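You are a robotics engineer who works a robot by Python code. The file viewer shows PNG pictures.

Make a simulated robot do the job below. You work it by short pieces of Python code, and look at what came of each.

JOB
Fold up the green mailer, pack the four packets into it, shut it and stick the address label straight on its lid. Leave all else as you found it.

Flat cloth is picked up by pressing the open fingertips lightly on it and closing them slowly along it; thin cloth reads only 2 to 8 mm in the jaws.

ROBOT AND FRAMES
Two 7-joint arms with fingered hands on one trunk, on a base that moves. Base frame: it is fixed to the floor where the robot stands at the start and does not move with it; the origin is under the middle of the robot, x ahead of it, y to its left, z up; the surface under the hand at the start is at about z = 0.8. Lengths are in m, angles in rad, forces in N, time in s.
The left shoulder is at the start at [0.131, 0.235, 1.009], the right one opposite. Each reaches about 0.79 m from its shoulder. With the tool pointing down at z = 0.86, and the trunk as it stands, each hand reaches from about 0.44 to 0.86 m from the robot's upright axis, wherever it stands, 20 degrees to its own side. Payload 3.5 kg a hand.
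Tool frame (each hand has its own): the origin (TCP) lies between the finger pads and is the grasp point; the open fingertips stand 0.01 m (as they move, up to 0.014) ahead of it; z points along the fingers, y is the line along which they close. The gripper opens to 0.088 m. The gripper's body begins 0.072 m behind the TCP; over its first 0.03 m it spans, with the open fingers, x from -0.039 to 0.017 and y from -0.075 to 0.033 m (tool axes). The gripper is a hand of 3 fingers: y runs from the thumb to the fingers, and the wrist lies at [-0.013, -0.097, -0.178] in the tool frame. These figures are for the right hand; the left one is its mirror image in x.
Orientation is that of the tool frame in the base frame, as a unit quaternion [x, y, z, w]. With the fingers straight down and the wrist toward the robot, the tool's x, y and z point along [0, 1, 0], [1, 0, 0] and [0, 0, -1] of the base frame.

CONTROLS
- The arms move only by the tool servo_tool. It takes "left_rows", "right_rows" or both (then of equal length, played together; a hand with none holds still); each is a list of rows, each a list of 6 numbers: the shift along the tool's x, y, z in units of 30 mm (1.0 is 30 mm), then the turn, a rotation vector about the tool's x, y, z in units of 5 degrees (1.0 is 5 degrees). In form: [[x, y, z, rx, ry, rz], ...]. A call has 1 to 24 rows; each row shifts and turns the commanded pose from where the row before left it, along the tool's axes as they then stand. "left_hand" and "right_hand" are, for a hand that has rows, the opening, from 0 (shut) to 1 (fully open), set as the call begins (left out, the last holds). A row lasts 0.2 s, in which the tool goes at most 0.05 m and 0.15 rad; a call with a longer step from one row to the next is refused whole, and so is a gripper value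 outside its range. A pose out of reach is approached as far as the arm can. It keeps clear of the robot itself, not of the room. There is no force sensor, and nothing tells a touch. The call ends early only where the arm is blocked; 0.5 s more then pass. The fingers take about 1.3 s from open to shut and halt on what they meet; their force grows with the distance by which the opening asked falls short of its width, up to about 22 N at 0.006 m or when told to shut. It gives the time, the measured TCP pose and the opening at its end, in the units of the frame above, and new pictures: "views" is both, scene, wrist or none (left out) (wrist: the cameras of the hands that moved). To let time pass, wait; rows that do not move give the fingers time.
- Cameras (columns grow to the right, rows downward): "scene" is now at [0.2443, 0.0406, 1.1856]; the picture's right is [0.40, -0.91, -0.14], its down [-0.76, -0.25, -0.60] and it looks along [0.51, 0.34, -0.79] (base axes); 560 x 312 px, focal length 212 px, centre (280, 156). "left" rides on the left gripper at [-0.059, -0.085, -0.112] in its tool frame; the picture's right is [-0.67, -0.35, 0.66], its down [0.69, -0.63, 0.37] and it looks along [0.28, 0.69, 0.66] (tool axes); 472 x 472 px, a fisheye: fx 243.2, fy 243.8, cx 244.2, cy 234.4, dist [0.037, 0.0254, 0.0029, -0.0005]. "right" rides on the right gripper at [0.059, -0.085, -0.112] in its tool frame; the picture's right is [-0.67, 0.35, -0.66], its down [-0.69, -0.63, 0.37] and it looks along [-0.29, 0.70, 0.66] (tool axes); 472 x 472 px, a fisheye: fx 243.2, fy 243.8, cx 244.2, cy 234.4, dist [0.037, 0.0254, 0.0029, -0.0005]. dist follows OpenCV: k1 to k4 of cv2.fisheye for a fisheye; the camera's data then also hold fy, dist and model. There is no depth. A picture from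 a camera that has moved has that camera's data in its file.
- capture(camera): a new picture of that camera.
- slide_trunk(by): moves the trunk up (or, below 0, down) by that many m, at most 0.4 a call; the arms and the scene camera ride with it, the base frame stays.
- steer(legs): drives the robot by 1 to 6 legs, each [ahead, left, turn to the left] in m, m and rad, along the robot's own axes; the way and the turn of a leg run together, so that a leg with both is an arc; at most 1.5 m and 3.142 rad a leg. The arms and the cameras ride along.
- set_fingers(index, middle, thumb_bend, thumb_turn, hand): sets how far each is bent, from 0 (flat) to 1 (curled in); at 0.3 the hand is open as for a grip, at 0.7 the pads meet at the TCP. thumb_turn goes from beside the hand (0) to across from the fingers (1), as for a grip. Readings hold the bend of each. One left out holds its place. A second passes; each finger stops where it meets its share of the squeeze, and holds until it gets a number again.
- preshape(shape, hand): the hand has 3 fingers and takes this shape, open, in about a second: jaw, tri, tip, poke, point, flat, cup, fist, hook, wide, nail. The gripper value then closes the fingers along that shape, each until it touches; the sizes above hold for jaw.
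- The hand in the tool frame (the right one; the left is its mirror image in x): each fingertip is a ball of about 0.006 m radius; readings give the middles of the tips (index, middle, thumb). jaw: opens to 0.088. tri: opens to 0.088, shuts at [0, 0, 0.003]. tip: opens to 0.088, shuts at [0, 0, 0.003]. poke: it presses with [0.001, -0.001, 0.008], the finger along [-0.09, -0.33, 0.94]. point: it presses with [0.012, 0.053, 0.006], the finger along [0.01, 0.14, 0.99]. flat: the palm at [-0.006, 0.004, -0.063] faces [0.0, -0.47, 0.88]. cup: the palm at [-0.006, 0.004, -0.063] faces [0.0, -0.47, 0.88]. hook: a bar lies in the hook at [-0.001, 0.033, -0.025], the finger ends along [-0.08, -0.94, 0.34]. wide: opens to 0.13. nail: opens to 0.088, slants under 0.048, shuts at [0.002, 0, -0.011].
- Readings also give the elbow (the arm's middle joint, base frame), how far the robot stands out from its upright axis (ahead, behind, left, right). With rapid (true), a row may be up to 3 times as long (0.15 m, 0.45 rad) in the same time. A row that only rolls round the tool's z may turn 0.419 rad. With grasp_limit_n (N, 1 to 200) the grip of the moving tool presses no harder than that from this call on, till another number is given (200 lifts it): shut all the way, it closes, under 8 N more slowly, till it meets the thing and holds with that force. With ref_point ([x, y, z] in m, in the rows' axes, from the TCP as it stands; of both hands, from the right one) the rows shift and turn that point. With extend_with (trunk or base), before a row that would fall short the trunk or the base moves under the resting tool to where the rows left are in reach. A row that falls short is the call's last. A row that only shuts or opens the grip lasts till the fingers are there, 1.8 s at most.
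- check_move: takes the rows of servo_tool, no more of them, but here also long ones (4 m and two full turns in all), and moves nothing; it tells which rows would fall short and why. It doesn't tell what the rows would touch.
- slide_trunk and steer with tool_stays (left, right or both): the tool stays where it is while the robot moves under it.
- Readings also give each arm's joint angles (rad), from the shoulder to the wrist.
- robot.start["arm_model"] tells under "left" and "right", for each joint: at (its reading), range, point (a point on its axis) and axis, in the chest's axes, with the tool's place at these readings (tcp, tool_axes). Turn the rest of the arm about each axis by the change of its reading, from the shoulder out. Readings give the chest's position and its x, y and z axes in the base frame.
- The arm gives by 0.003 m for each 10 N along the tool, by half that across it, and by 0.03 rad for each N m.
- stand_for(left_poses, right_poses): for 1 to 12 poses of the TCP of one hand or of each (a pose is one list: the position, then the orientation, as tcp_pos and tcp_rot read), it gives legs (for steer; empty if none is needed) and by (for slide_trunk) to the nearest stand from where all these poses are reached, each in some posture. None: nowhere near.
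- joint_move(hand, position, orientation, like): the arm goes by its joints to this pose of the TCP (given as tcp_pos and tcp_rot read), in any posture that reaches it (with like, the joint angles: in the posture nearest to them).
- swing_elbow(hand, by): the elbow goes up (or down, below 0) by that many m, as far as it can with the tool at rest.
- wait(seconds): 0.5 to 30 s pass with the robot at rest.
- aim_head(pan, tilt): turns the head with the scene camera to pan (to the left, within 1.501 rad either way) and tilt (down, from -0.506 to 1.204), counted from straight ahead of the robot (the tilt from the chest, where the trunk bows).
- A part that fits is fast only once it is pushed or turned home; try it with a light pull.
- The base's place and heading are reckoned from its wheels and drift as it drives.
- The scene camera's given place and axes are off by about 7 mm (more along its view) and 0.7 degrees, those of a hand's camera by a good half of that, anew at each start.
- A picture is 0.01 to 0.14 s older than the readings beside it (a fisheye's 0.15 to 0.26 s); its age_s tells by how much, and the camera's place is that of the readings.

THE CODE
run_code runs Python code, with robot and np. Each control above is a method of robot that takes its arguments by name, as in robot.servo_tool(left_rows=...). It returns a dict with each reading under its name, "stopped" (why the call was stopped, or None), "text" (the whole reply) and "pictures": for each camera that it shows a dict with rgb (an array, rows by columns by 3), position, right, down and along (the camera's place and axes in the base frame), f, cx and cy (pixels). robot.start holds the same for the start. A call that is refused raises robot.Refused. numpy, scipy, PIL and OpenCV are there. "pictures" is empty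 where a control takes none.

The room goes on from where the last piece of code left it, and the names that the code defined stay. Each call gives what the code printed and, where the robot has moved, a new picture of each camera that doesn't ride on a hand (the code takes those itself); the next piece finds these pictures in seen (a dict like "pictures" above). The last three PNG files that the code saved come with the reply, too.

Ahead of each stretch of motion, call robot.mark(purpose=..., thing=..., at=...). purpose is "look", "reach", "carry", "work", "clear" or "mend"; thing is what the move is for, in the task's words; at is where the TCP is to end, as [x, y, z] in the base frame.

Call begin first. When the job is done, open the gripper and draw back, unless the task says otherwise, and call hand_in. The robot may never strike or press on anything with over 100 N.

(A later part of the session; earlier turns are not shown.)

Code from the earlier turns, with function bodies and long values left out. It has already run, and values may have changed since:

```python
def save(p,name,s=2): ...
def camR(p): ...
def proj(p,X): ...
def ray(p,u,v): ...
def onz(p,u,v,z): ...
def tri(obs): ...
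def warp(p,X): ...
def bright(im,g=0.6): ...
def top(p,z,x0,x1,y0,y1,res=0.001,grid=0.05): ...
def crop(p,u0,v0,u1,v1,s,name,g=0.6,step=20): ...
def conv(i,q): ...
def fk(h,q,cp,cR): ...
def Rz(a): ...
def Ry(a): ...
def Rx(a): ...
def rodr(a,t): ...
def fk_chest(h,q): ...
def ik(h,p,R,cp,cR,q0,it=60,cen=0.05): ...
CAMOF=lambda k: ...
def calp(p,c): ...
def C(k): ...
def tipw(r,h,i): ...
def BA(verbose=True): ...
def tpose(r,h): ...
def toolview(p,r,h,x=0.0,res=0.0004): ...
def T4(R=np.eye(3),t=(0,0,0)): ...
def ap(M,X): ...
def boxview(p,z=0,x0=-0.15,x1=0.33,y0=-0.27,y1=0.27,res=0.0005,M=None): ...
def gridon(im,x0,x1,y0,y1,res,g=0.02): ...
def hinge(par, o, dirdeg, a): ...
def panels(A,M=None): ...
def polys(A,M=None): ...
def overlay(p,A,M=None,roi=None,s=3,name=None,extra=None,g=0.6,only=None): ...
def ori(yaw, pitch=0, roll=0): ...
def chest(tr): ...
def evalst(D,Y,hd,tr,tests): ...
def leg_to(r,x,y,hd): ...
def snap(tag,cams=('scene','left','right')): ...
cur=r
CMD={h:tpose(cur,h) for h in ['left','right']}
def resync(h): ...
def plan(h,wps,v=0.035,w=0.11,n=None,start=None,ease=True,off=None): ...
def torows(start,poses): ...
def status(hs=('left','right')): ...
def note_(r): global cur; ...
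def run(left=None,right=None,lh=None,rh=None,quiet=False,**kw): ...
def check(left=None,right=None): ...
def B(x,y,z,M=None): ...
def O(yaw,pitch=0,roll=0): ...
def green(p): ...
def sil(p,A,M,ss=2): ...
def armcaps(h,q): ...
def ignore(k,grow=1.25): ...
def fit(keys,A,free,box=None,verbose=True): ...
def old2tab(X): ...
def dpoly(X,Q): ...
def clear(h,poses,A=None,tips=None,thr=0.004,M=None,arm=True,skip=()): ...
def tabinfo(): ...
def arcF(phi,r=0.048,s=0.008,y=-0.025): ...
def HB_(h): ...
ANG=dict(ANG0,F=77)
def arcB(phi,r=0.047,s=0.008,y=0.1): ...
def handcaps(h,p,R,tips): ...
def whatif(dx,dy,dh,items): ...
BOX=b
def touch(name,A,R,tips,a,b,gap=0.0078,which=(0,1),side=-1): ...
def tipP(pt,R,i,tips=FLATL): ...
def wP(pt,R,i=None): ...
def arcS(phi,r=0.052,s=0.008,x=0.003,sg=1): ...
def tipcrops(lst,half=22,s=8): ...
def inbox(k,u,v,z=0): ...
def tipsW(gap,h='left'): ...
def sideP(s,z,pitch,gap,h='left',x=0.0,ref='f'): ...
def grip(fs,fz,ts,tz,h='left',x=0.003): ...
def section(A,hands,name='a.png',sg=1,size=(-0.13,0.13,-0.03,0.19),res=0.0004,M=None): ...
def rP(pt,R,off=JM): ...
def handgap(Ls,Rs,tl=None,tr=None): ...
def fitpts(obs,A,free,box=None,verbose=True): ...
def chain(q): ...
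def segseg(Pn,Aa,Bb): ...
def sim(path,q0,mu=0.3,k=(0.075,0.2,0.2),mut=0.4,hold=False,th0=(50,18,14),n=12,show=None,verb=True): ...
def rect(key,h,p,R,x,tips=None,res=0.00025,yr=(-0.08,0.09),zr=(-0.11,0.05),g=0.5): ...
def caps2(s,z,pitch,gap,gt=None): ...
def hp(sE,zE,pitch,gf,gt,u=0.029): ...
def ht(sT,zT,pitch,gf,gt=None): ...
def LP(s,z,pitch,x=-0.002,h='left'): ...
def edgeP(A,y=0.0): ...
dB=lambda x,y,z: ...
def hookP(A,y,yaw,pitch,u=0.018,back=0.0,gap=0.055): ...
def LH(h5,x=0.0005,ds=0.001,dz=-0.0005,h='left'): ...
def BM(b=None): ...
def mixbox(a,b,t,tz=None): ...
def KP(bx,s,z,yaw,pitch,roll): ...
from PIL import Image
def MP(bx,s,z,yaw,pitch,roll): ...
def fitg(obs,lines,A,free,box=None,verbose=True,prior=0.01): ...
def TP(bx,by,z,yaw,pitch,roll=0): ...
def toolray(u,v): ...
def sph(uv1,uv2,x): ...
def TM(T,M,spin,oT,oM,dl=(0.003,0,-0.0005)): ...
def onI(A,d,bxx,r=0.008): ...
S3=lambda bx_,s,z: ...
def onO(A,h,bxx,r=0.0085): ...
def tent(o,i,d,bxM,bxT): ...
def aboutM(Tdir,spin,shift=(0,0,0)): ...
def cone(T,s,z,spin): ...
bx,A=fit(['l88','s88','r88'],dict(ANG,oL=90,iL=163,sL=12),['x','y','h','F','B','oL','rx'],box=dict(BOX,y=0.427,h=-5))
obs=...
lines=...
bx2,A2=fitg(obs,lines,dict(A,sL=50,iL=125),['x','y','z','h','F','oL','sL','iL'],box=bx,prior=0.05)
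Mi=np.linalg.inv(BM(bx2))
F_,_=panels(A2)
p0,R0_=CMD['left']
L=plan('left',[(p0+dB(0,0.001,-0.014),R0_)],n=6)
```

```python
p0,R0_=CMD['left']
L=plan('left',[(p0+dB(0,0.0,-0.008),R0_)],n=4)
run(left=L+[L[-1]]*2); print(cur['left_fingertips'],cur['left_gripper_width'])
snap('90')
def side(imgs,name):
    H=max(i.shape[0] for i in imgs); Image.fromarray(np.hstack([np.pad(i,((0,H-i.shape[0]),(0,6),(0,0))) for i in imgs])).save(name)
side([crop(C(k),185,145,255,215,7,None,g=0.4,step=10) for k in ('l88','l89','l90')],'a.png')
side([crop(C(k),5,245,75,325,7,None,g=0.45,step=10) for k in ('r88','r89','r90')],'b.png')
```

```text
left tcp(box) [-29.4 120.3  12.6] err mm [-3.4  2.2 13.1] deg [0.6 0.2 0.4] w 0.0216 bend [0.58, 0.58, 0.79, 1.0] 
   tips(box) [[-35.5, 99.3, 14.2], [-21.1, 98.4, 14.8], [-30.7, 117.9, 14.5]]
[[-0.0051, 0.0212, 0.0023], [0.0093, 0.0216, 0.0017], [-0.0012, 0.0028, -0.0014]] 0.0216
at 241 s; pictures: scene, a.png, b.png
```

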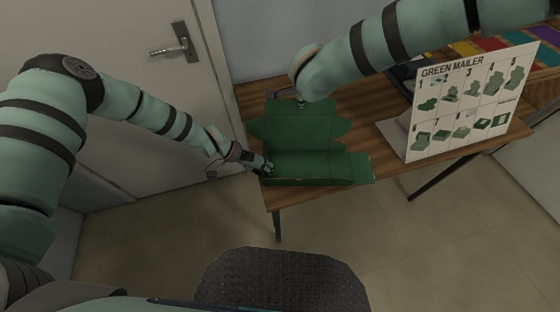

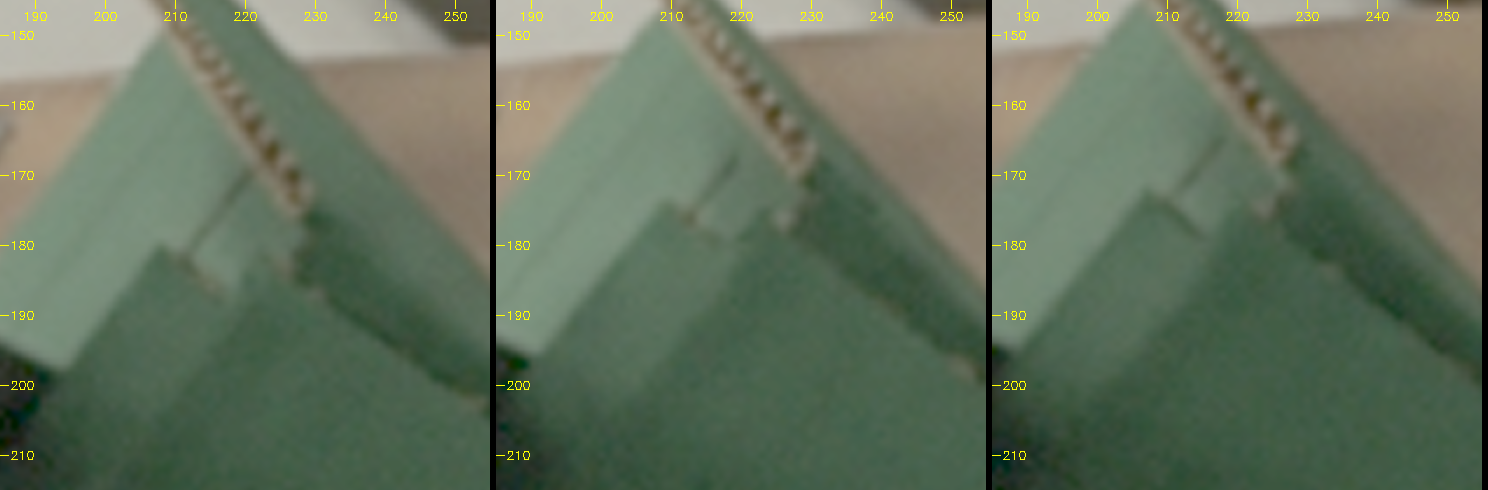

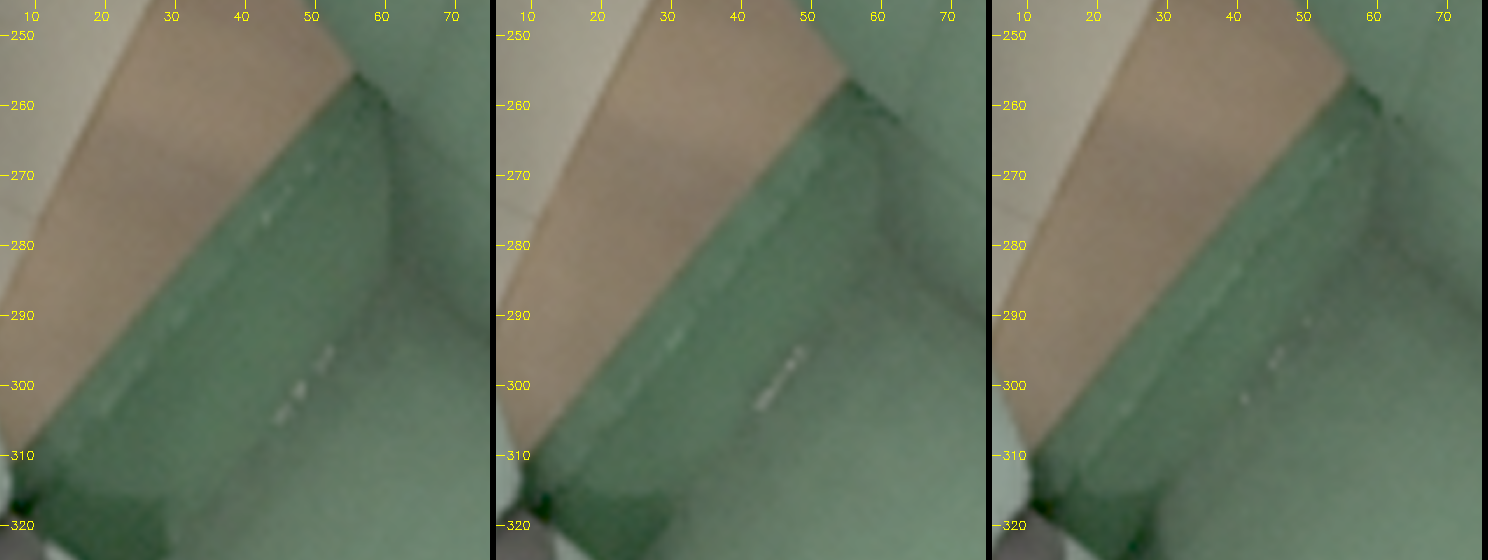

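```python
run(left=[CMD['left']]*5,lh=0.0,grasp_limit_n=8); print(cur['left_fingertips'],cur['left_gripper_width'])
snap('91')
side([crop(C(k),185,145,255,215,7,None,g=0.4,step=10) for k in ('l89','l90','l91')],'a.png')
side([crop(C(k),5,245,75,325,7,None,g=0.45,step=10) for k in ('r89','r90','r91')],'b.png')
```

```text
left tcp(box) [-28.7 117.4   8.2] err mm [-2.6 -0.8  8.7] deg [0.4 0.2 0.2] w 0.0232 bend [0.54, 0.54, 0.75, 1.0] 
   tips(box) [[-35.7, 93.5, 9.6], [-21.1, 92.6, 10.6], [-29.6, 118.5, 8.0]]
[[-0.0059, 0.024, 0.0031], [0.0087, 0.0244, 0.0021], [-0.001, -0.0011, 0.0]] 0.0232
at 243 s; pictures: scene, a.png, b.png
```

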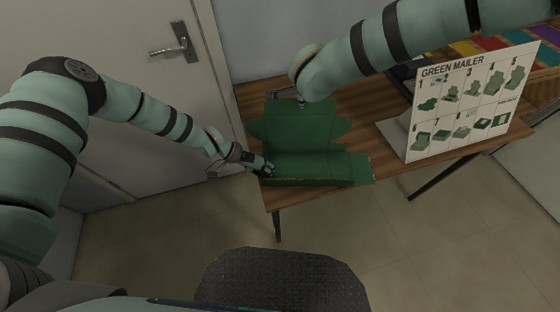

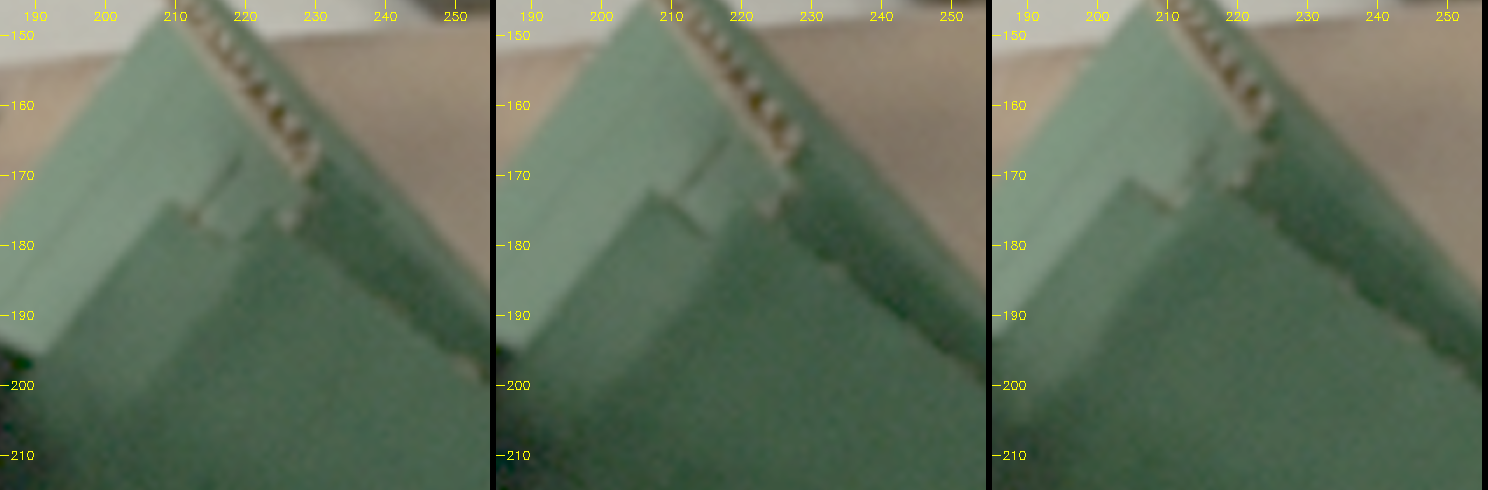

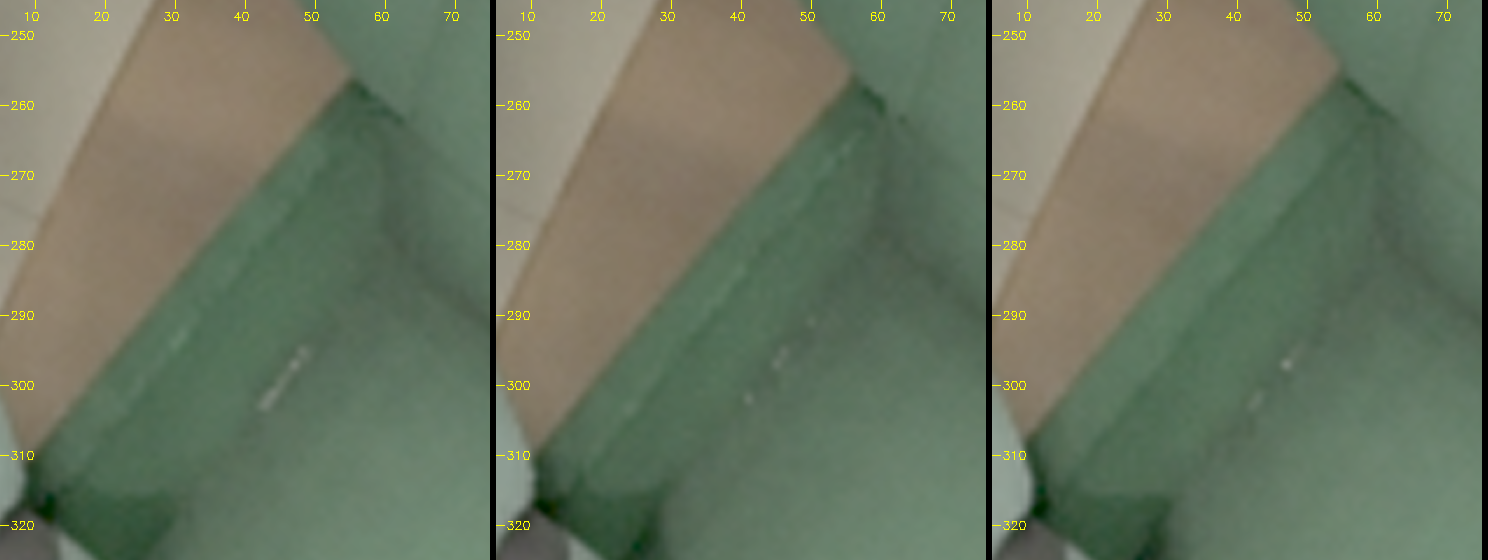

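```python
run(left=[CMD['left']]*3,lh=0.0,grasp_limit_n=16); print(cur['left_fingertips'],cur['left_gripper_width'])
snap('92')
p0,R0_=CMD['left']
L=plan('left',[(p0+dB(0,-0.002,0.008),R0_),(p0+dB(0,-0.006,0.022),R0_)],n=6)
robot.mark(purpose='clear',thing='left side wall of the mailer',at=[float(x) for x in L[-1][0]])
run(left=[CMD['left']],lh=0.05/0.13,quiet=True); print(cur['left_fingertips'],cur['left_gripper_width'])
snap('93')
side([crop(C(k),5,245,75,325,7,None,g=0.45,step=10) for k in ('r91','r92','r93')],'b.png')
```

```text
left tcp(box) [-28.9 117.6   7.8] err mm [-2.8 -0.6  8.3] deg [0.8 0.3 0.4] w 0.0185 bend [0.58, 0.57, 0.75, 1.0] 
   tips(box) [[-33.7, 97.8, 8.9], [-21.3, 94.9, 9.5], [-29.1, 118.0, 7.9]]
[[-0.004, 0.0198, 0.0025], [0.0086, 0.0223, 0.0023], [-0.0002, -0.0004, -0.0002]] 0.0185
[[-0.0052, 0.0356, 0.0033], [0.0089, 0.0328, 0.0028], [0.0003, -0.0319, 0.0026]] 0.0535
at 247 s; pictures: scene, b.png
```

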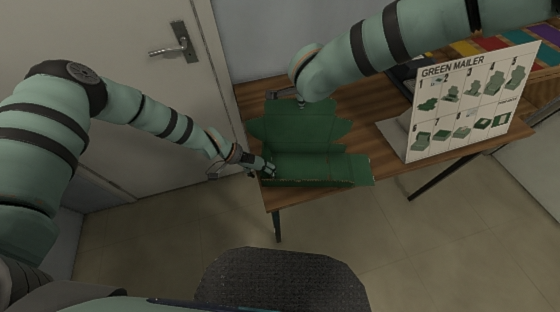

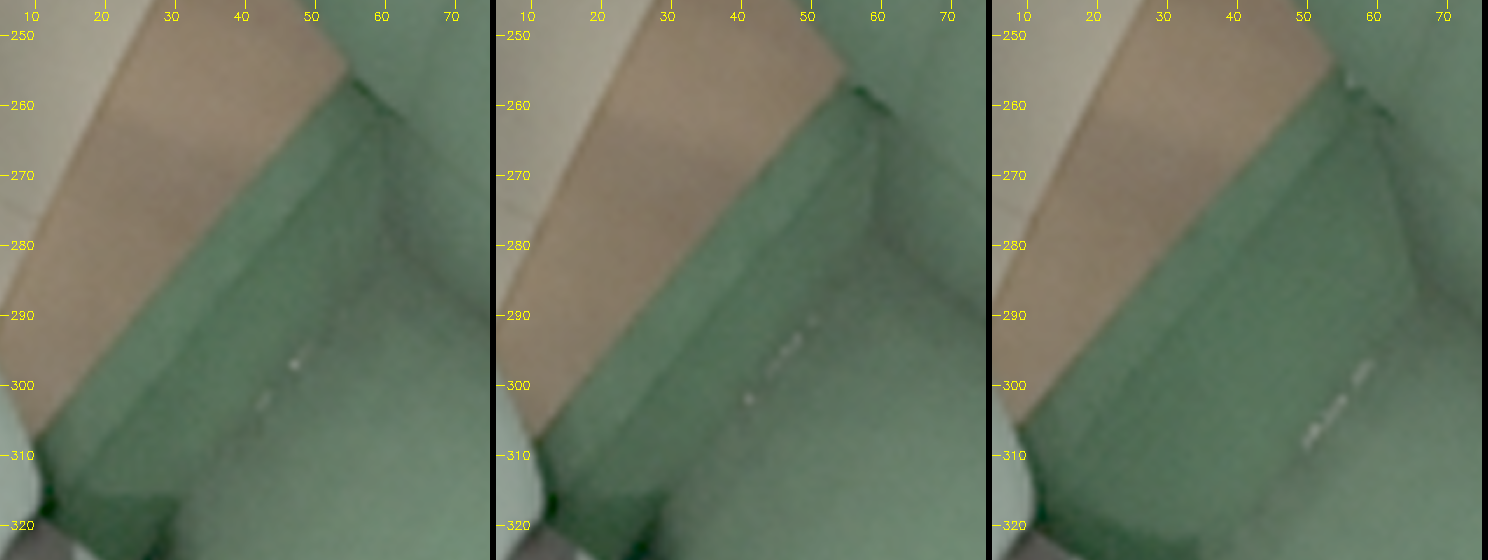

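```python
robot.mark(purpose='mend',thing='left inner wall of the mailer',at=[float(x) for x in CMD['left'][0]])
status(['left'])
side([crop(C(k),185,145,255,215,7,None,g=0.4,step=10) for k in ('l91','l92','l93')],'a.png')
crop(C('l93'),80,140,330,380,4,'b.png',g=0.45)
side([crop(C(k),245,135,290,190,11,None,g=0.5,step=10) for k in ('s91','s92','s93')],'c.png')
```

```text
left tcp(box) [-29.5 115.5   3.6] err mm [-3.4 -2.7  4.1] deg [-0.   0.2  0.1] w 0.0535 bend [0.43, 0.46, 0.47, 0.99] 
   tips(box) [[-36.4, 80.2, 7.2], [-22.2, 82.4, 7.1], [-27.7, 146.3, -5.1]]
at 247 s; pictures: a.png, b.png, c.png
```

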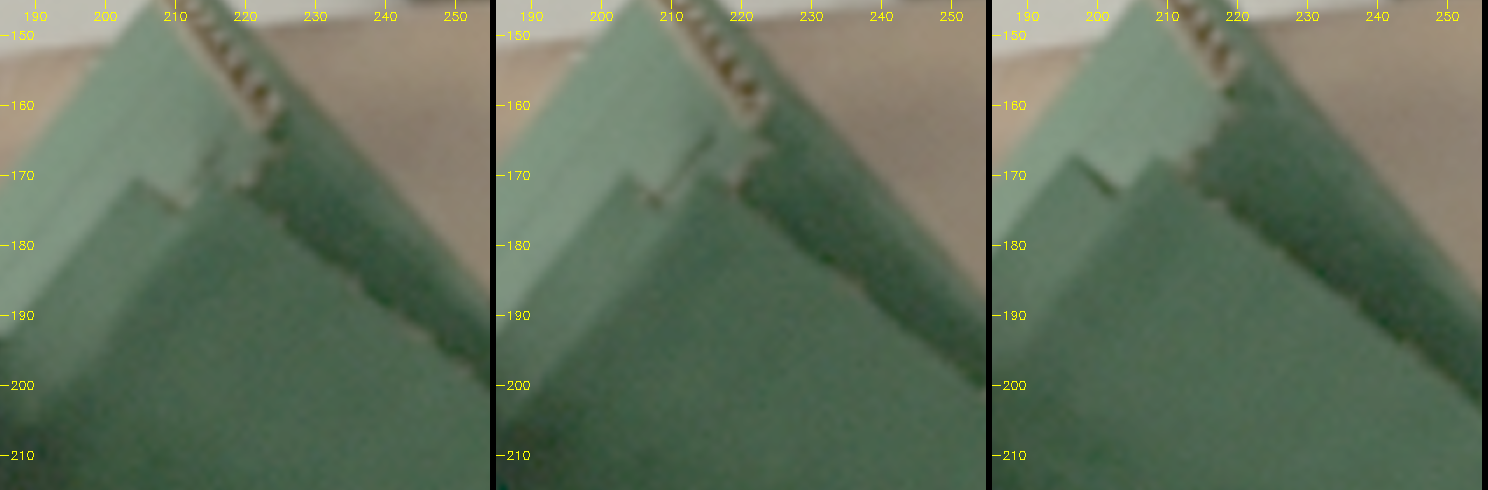

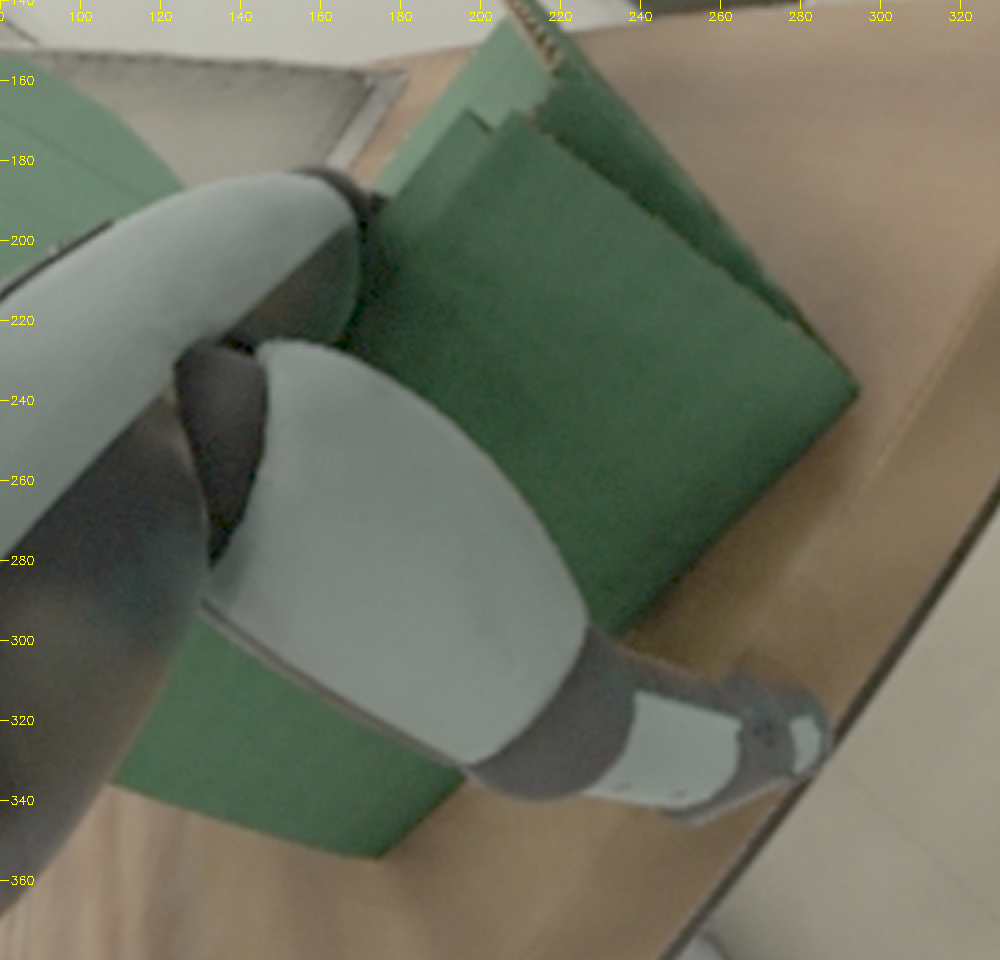

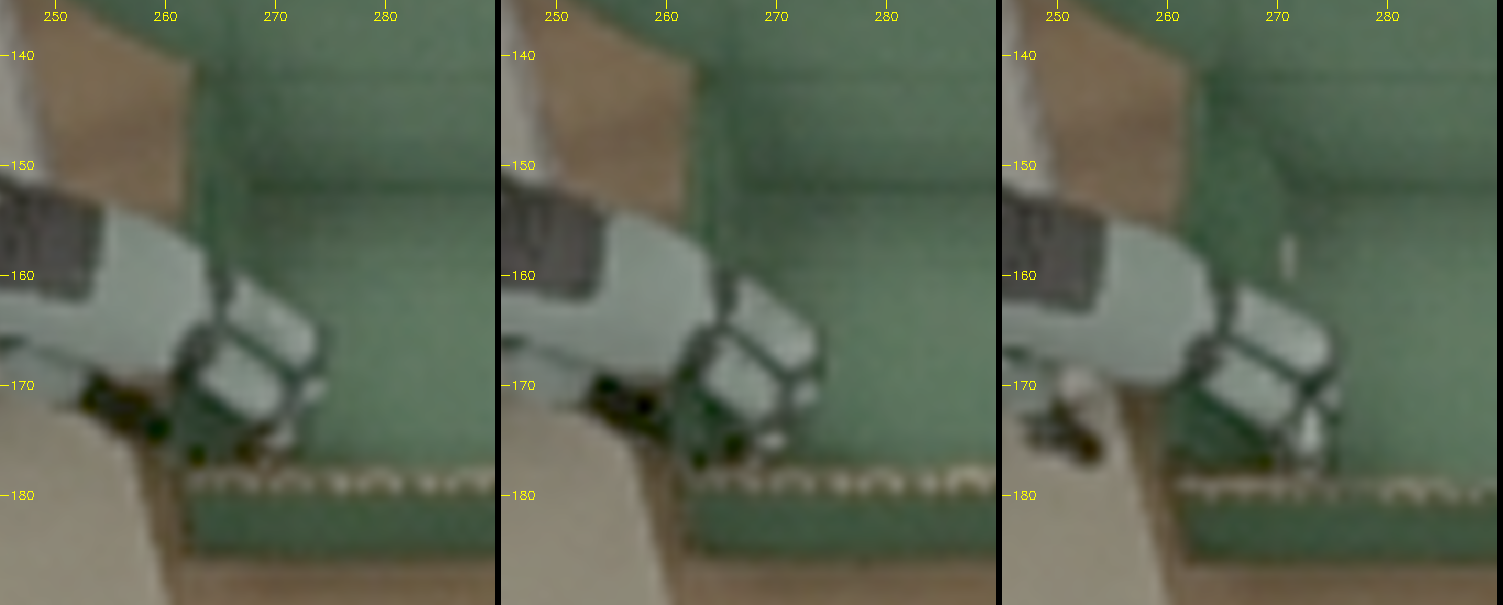

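```python
p0,R0_=CMD['left']
L=plan('left',[(p0+dB(0,0,0.021),R0_)],n=4)
robot.mark(purpose='mend',thing='left inner wall of the mailer',at=[float(x) for x in L[-1][0]])
run(left=L,quiet=True)
run(left=[CMD['left']]*2,lh=0.0,grasp_limit_n=14); print(cur['left_fingertips'],cur['left_gripper_width'])
for k in range(3):
    if cur['left_fingertips'][1][1]-cur['left_fingertips'][2][1]<0.0245: break
    note_(robot.wait(seconds=0.7)); print(cur['left_fingertips'],cur['left_gripper_width'])
status()
snap('94')
side([crop(C(k),5,245,75,325,7,None,g=0.45,step=10) for k in ('r92','r94')],'b.png')
crop(C('l94'),80,140,330,380,4,'a.png',g=0.45)
```

```text
left tcp(box) [-29.5 120.6  19.1] err mm [-3.4  2.5 -1.4] deg [0.4 0.2 0.1] w 0.0141 bend [0.58, 0.57, 0.73, 1.0] 
   tips(box) [[-35.0, 101.0, 19.8], [-21.5, 99.3, 21.4], [-30.2, 119.4, 18.6]]
[[-0.0046, 0.0197, 0.003], [0.009, 0.021, 0.0016], [-0.0007, 0.0012, 0.0007]] 0.0141
left tcp(box) [-29.5 120.6  19.1] err mm [-3.4  2.5 -1.4] deg [0.4 0.2 0.1] w 0.0141 bend [0.58, 0.57, 0.73, 1.0] 
   tips(box) [[-35.0, 101.0, 19.8], [-21.5, 99.3, 21.4], [-30.2, 119.4, 18.6]]
right tcp(box) [ 70.3  -0.  224.8] err mm [-3.1 -1.6  3.4] deg [ 0.2 -0.4  0.4] w 0.0004 bend [0.71, 0.71, 0.67, 1.0] 
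   tips(box) [[72.5, 5.3, 220.7], [71.6, -9.1, 222.2], [62.1, 1.1, 222.7]]
at 252 s; pictures: scene, b.png, a.png
```

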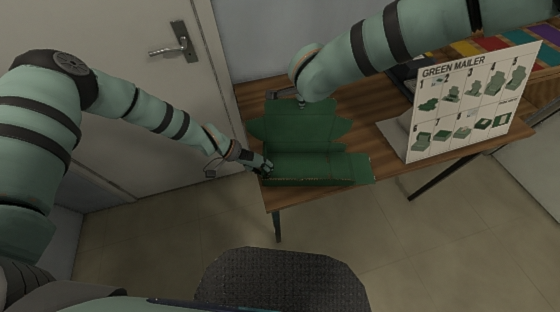

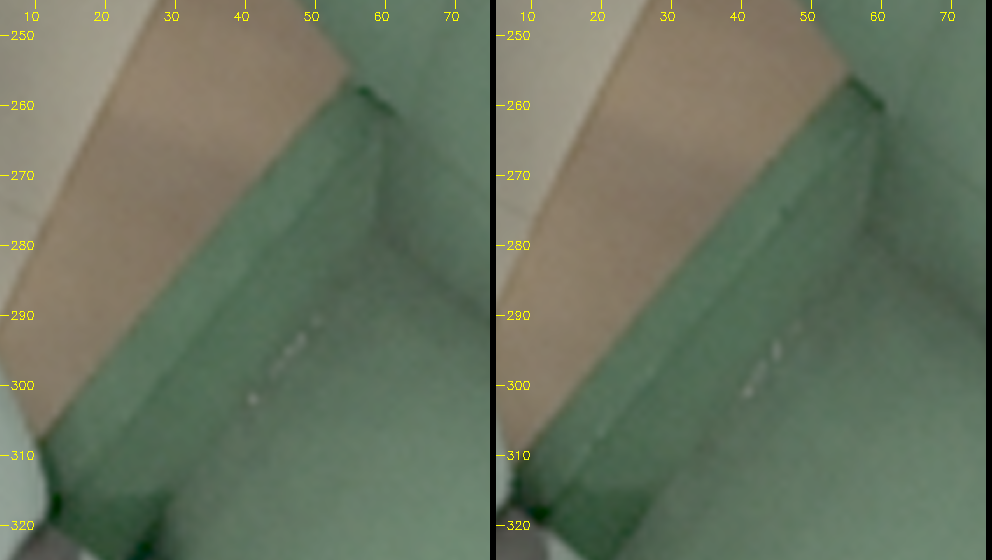

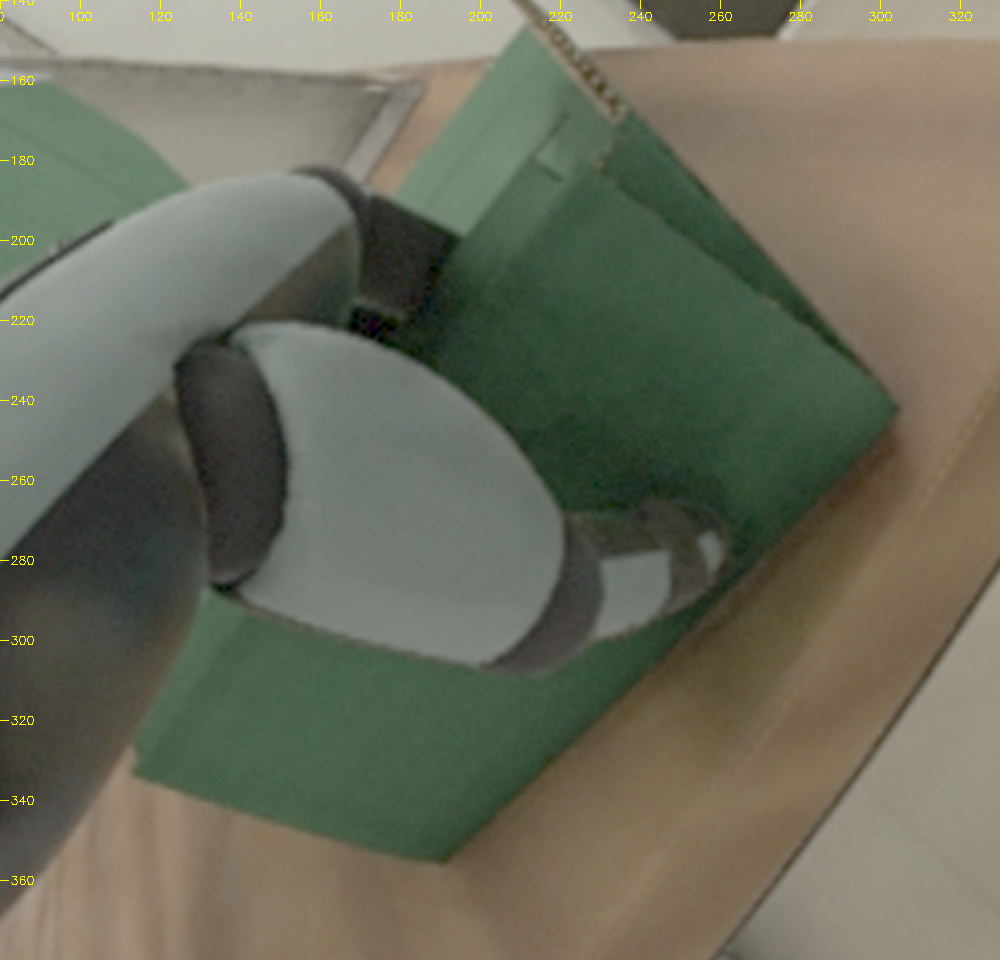

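```python
bx,A=fit(['l94','s94','r94'],dict(ANG,oL=89,sL=80,iL=101,F=86),['x','y','z','h','F','B','oL','lid'])
BOX.update(x=bx['x'],y=bx['y'],h=bx['h']); ANG.update({k:A[k] for k in ['F','B','oL','lid','sL','iL']})
Mi=np.linalg.inv(BM()); print([(ap(Mi,tipw(cur,'left',i))*1000).round(1) for i in range(3)])
pr,Rr_=CMD['right']
Ra=plan('right',[(pr+dB(0,0,0.02),Rr_),(pr+dB(-0.012,0.003,0.042),O(6,3)),(B(0.02,0.03,0.255),O(25,8))],v=0.03)
oP=np.array([0.0015,0.001,0.0025]); tipsP=[oP,[-0.01,0.0,-0.035],[0,-0.02,-0.03]]
Rb=plan('right',[(B(0.018,0.07,0.17),O(50,14)),(B(0.029,0.104,0.10),O(64,19)),(B(0.031,0.1045,0.086),O(65,19))],v=0.035,start=Ra[-1],off=oP)
clear('right',Ra[3:],ANG,tips=tipsW(0.04,'right'),thr=0.01); clear('right',Rb,ANG,tips=tipsP,thr=0.015)
handgap([CMD['left']]*len(Rb),Rb,cur['left_fingertips'],tipsP); check(None,Ra+Rb); print(len(Ra),len(Rb))
```

```text
{'x': 0.2982, 'y': 0.4281, 'z': 0.8013, 'h': -4.5, 'F': 84.6, 'B': 91.9, 'oL': 88.2, 'lid': -4.7} sens [ 8.38  5.17  5.56 13.39  4.13 16.2   2.66 12.33]
[array([-35.4,  99.7,  19.8]), array([-21.9,  97.8,  21.4]), array([-30.4, 118. ,  18.6])]
right n 4 joint margin 0.52 ikerr 0.0000 {'flap/tip0': (np.float64(4.2), 1), 'flap/tip1': (np.float64(4.5), 1)}
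right n 9 joint margin 0.53 ikerr 0.0000 {'flap/f1': (np.float64(14.3), 2), 'lid/palm': (np.float64(12.2), 8), 'wL/f1': (np.float64(8.8), 8), 'wL/tip1': (np.float64(10.6), 8), 'wL/palm': (np.float64(12.1), 8), 'lid/f1': (np.float64(13.5), 8), 'sL/tip0': (np.float64(13.2), 8), 'iL/tip0': (np.float64(13.2), 8)}
hand gap (np.float64(0.03), 8, 'palm', 'tip0')
right every row is in reach
right fingertips at the last pose, as now bent (base frame): [[0.332, 0.531, 0.889], [0.345, 0.525, 0.89], [0.332, 0.521, 0.887]]
7 9
at 252 s; pictures: scene
```

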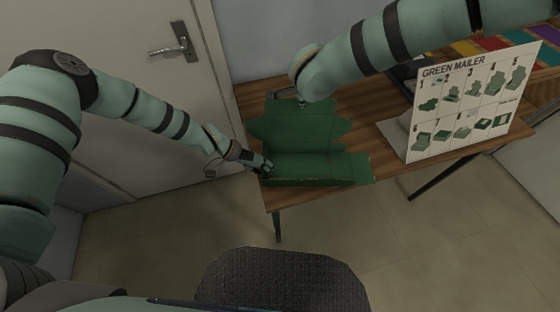

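```python
Ra=plan('right',[(pr+dB(0,0,0.02),Rr_),(pr+dB(-0.008,0.003,0.045),O(6,3)),(B(0.02,0.03,0.265),O(25,8))],v=0.03)
Rb=plan('right',[(B(0.014,0.07,0.17),O(50,14)),(B(0.027,0.104,0.10),O(64,19)),(B(0.029,0.1045,0.086),O(65,19))],v=0.035,start=Ra[-1],off=oP)
robot.mark(purpose='reach',thing='top of the left side wall',at=[float(x) for x in Rb[-1][0]])
run(right=[CMD['right']]+Ra,rh=0.45,quiet=True)
note_(robot.preshape(shape='poke',hand='right')); print(cur['right_fingertips'],cur['right_bend'])
run(right=Rb+[Rb[-1]]); status(['left'])
snap('95')
bx,A=fit(['l95','s95','r95'],dict(ANG),['x','y','h','F','B','lid'])
Mi=np.linalg.inv(BM(bx)); print([(ap(Mi,tipw(cur,h,i))*1000).round(1) for h in ('left','right') for i in range(3)])
overlay(C('r95'),A,BM(bx),roi=(100,150,400,400),s=3.3,name='a.png',g=0.5,only=['F','B','sL','iL','base'],extra=[tipw(cur,'right',i) for i in range(3)])
overlay(C('l95'),A,BM(bx),roi=(20,130,330,400),s=3.3,name='b.png',g=0.5,only=['F','sL','oL'],extra=[tipw(cur,'right',0)])
overlay(C('s95'),A,BM(bx),roi=(220,80,390,200),s=6,name='c.png')
```

```text
[[0.0009, 0.0057, 0.0043], [-0.0076, -0.0031, -0.0352], [0.0095, 0.0009, -0.0311]] [0.66, 0.89, 1.0, 0.93]
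right tcp(box) [26.  99.7 89.1] err mm [-3.6 -2.6  1.1] deg [ 0.  -0.1  0.1] w 0.0 bend [0.71, 0.93, 1.0, 1.0] 
   tips(box) [[23.4, 100.3, 87.2], [26.4, 82.2, 125.4], [15.5, 89.8, 120.1]]
left tcp(box) [-29.3 117.   20.6] err mm [-3.1  0.2  0.1] deg [0.2 0.2 0.1] w 0.0069 bend [0.58, 0.59, 0.2, 1.0] 
   tips(box) [[-36.4, 98.7, 21.2], [-21.6, 97.7, 22.6], [-30.3, 115.2, 19.3]]
{'x': 0.2962, 'y': 0.4244, 'h': -4.6, 'F': 84.9, 'B': 92.6, 'lid': -6.4} sens [7.86 4.25 9.6  7.38 5.46 3.98]
[array([-35. , 102.5,  21.2]), array([-20.1, 101.5,  22.6]), array([-28.9, 119. ,  19.3]), array([ 24.9, 104.2,  87.2]), array([ 27.9,  86. , 125.4]), array([ 17. ,  93.7, 120.1])]
at 259 s; pictures: scene, a.png, b.png, c.png
```

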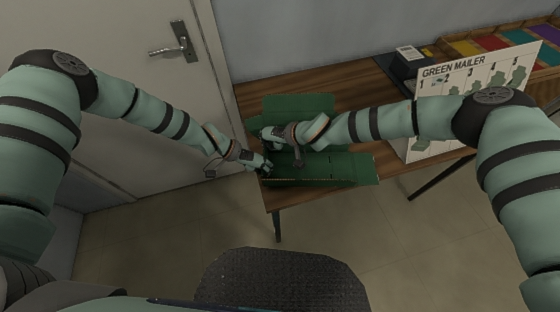

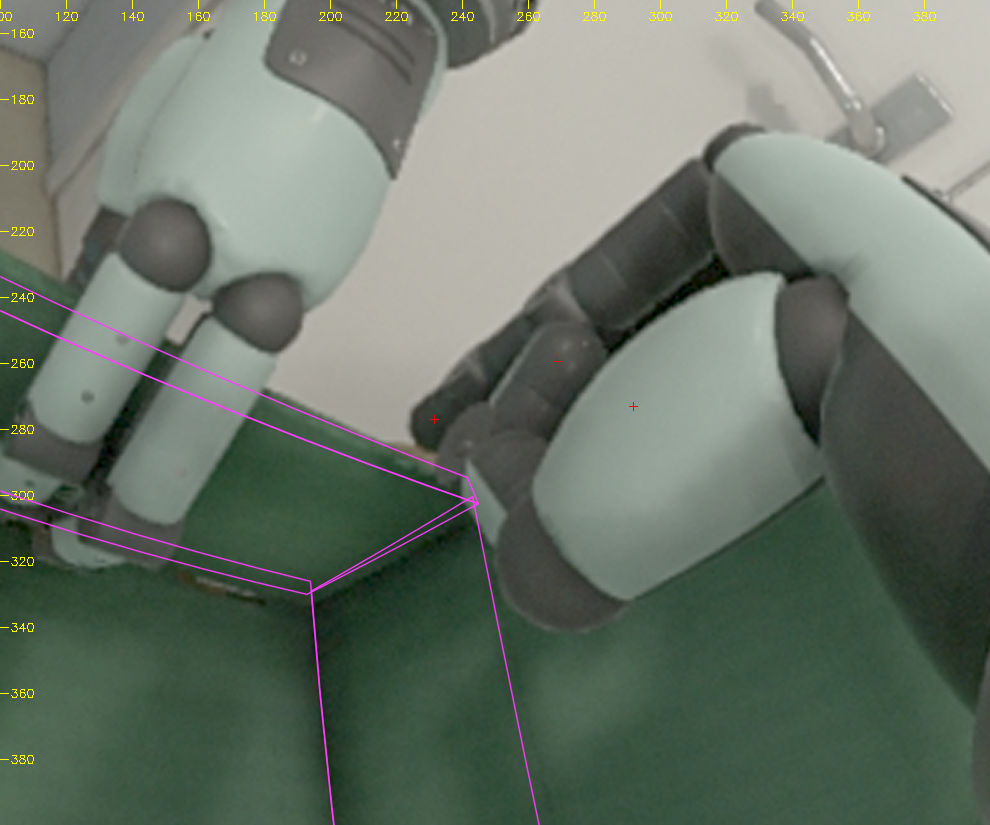

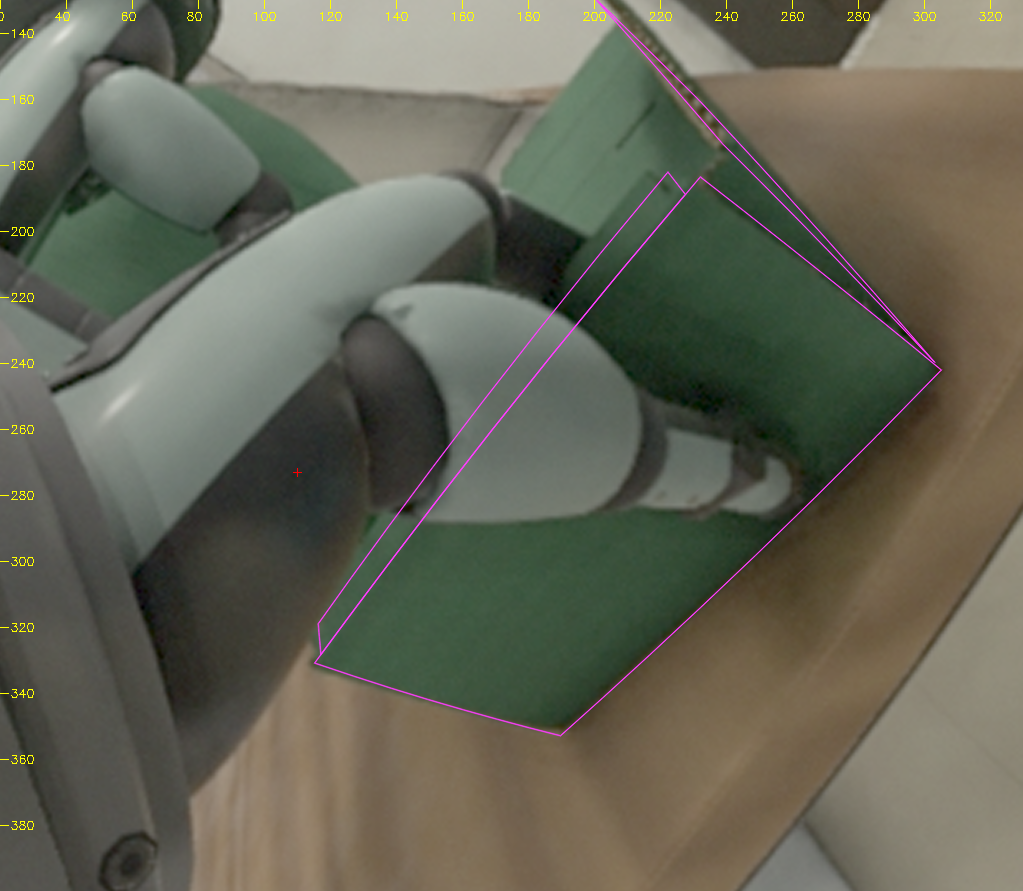

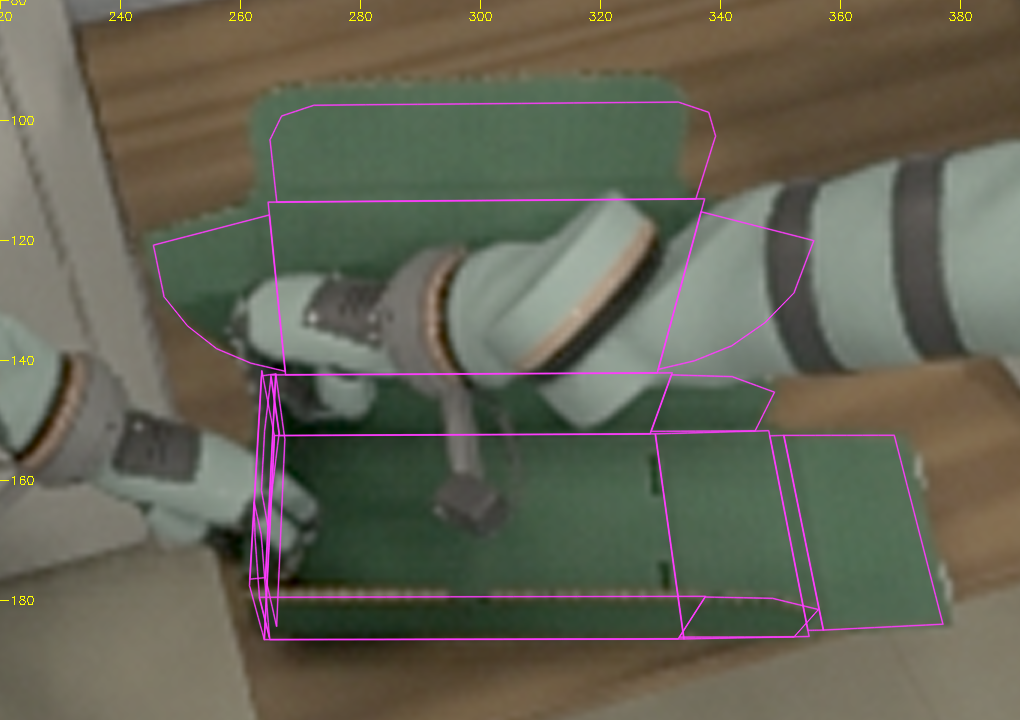

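```python
bx,A=fit(['l95','s95','r95'],dict(ANG,B=88,lid=0),['x','y','z','h','rx','ry','F','B','lid','oL'],box=dict(BOX,rx=-3,z=0.808))
Mi=np.linalg.inv(BM(bx)); print([(ap(Mi,tipw(cur,h,i))*1000).round(1) for h in ('left','right') for i in range(3)]); print(cur['left_fingertips'])
crop(C('r95'),100,265,250,350,7,'a.png',g=0.4,step=10)
overlay(C('r95'),A,BM(bx),roi=(40,170,300,400),s=4,name='b.png',g=0.5,only=['F','B','sL','iL','base'],extra=[tipw(cur,'right',0)])
overlay(C('s95'),A,BM(bx),roi=(220,80,390,200),s=6,name='c.png')
```

```text
{'x': 0.2944, 'y': 0.4233, 'z': 0.8079, 'h': -5.7, 'rx': -2.2, 'ry': 1.8, 'F': 83.6, 'B': 94.3, 'lid': -9.1, 'oL': 88.6} sens [ 8.31  4.51  2.96 10.19  8.64 10.64  8.16  6.13  4.46  2.69]
[array([-35.7, 102.4,  18.7]), array([-20.9, 101.7,  20.6]), array([-29.9, 119.1,  17.6]), array([ 22. , 102.6,  86.6]), array([ 24.1,  83.1, 124.1]), array([ 13.2,  90.7, 118.8])]
[[-0.006, 0.0185, 0.0029], [0.0089, 0.0188, 0.0015], [-0.0009, 0.0016, 0.0016]]
at 259 s; pictures: a.png, b.png, c.png
```

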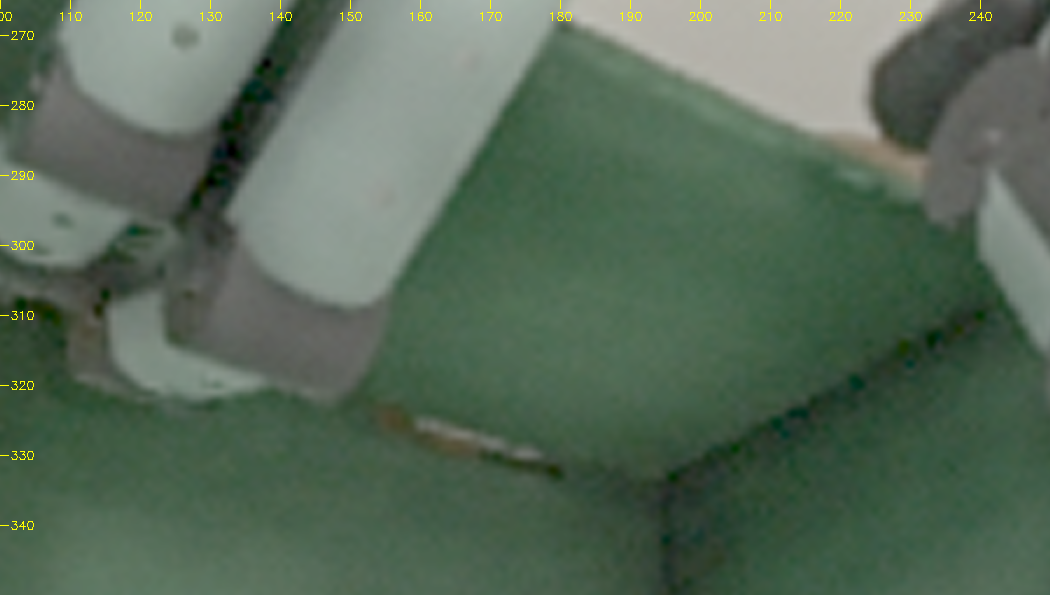

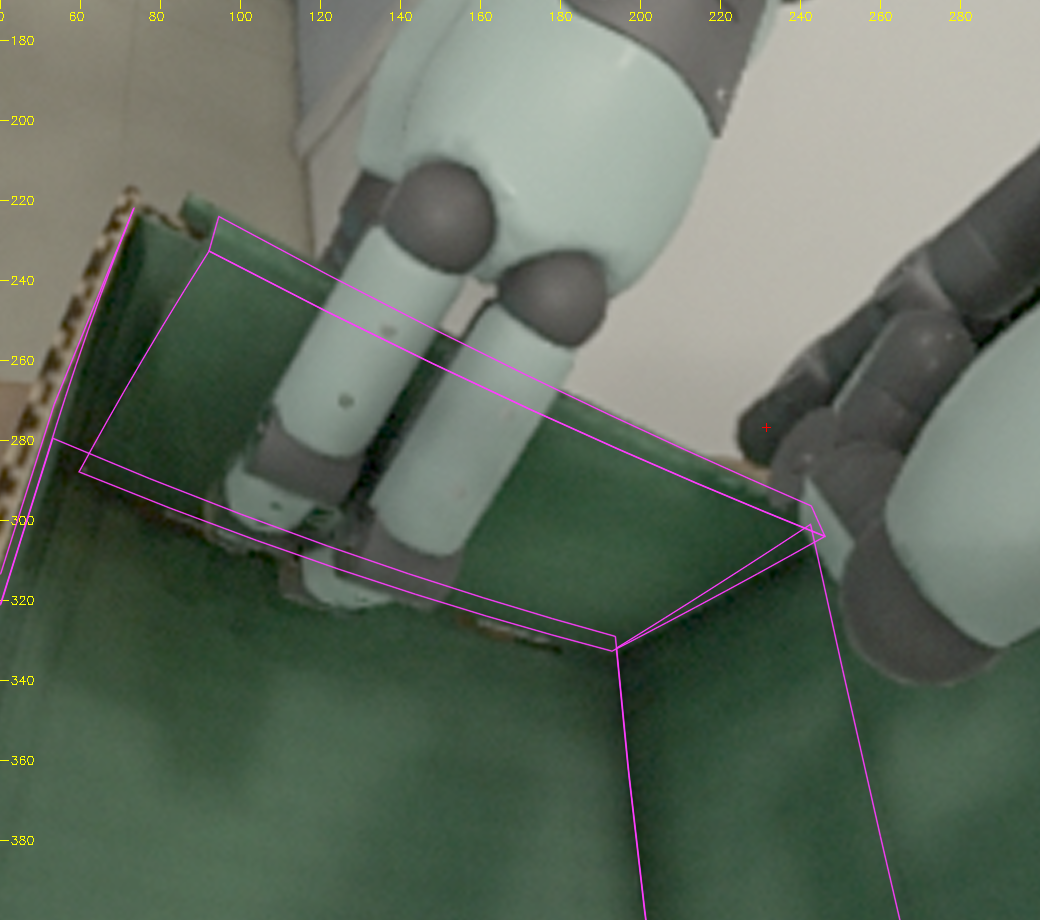

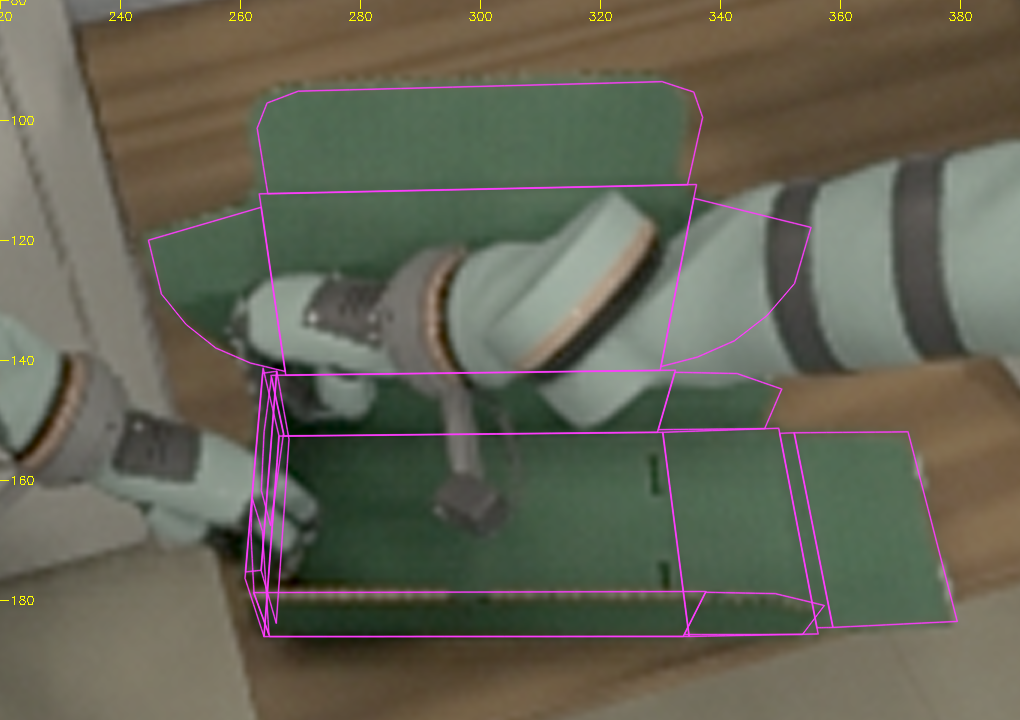

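```python
BOXT=dict(bx); ANG.update(F=84,B=91,lid=-6)
pr,Rr_=CMD['right']; Rb_=BM(BOXT)[:3,:3]
Rr=plan('right',[(pr+Rb_@np.array([0.001,0.0038,-0.007]),Rr_),(pr+Rb_@np.array([0.001,0.0038,-0.013]),Rr_),(pr+Rb_@np.array([0.001,0.0028,-0.023]),Rr_)],n=8)
robot.mark(purpose='work',thing='top of the left side wall',at=[float(x) for x in Rr[-1][0]])
run(right=Rr+[Rr[-1]]); status(['left']); print(cur['right_fingertips'])
snap('96')
side([crop(C(k),100,255,250,350,5,None,g=0.4,step=10) for k in ('r95','r96')],'a.png')
side([crop(C(k),195,150,265,220,7,None,g=0.4,step=10) for k in ('l94','l95','l96')],'b.png')
```

```text
right tcp(box) [ 27.6 103.5  71.5] err mm [-2.3 -0.7  6.6] deg [ 0.2 -0.3  0.2] w 0.0 bend [0.71, 0.93, 1.0, 1.0] 
   tips(box) [[27.6, 107.9, 69.0], [27.9, 85.9, 107.7], [17.0, 93.5, 102.5]]
left tcp(box) [-28.5 116.8  18.8] err mm [-2.3  0.1 -1.7] deg [0.4 0.1 0. ] w 0.0066 bend [0.58, 0.59, 0.19, 1.0] 
   tips(box) [[-33.5, 97.6, 18.8], [-20.8, 97.6, 20.8], [-28.8, 114.6, 17.5]]
[[0.0018, 0.0029, 0.0037], [-0.0078, -0.003, -0.0394], [0.0053, -0.0025, -0.0337]]
at 261 s; pictures: scene, a.png, b.png
```

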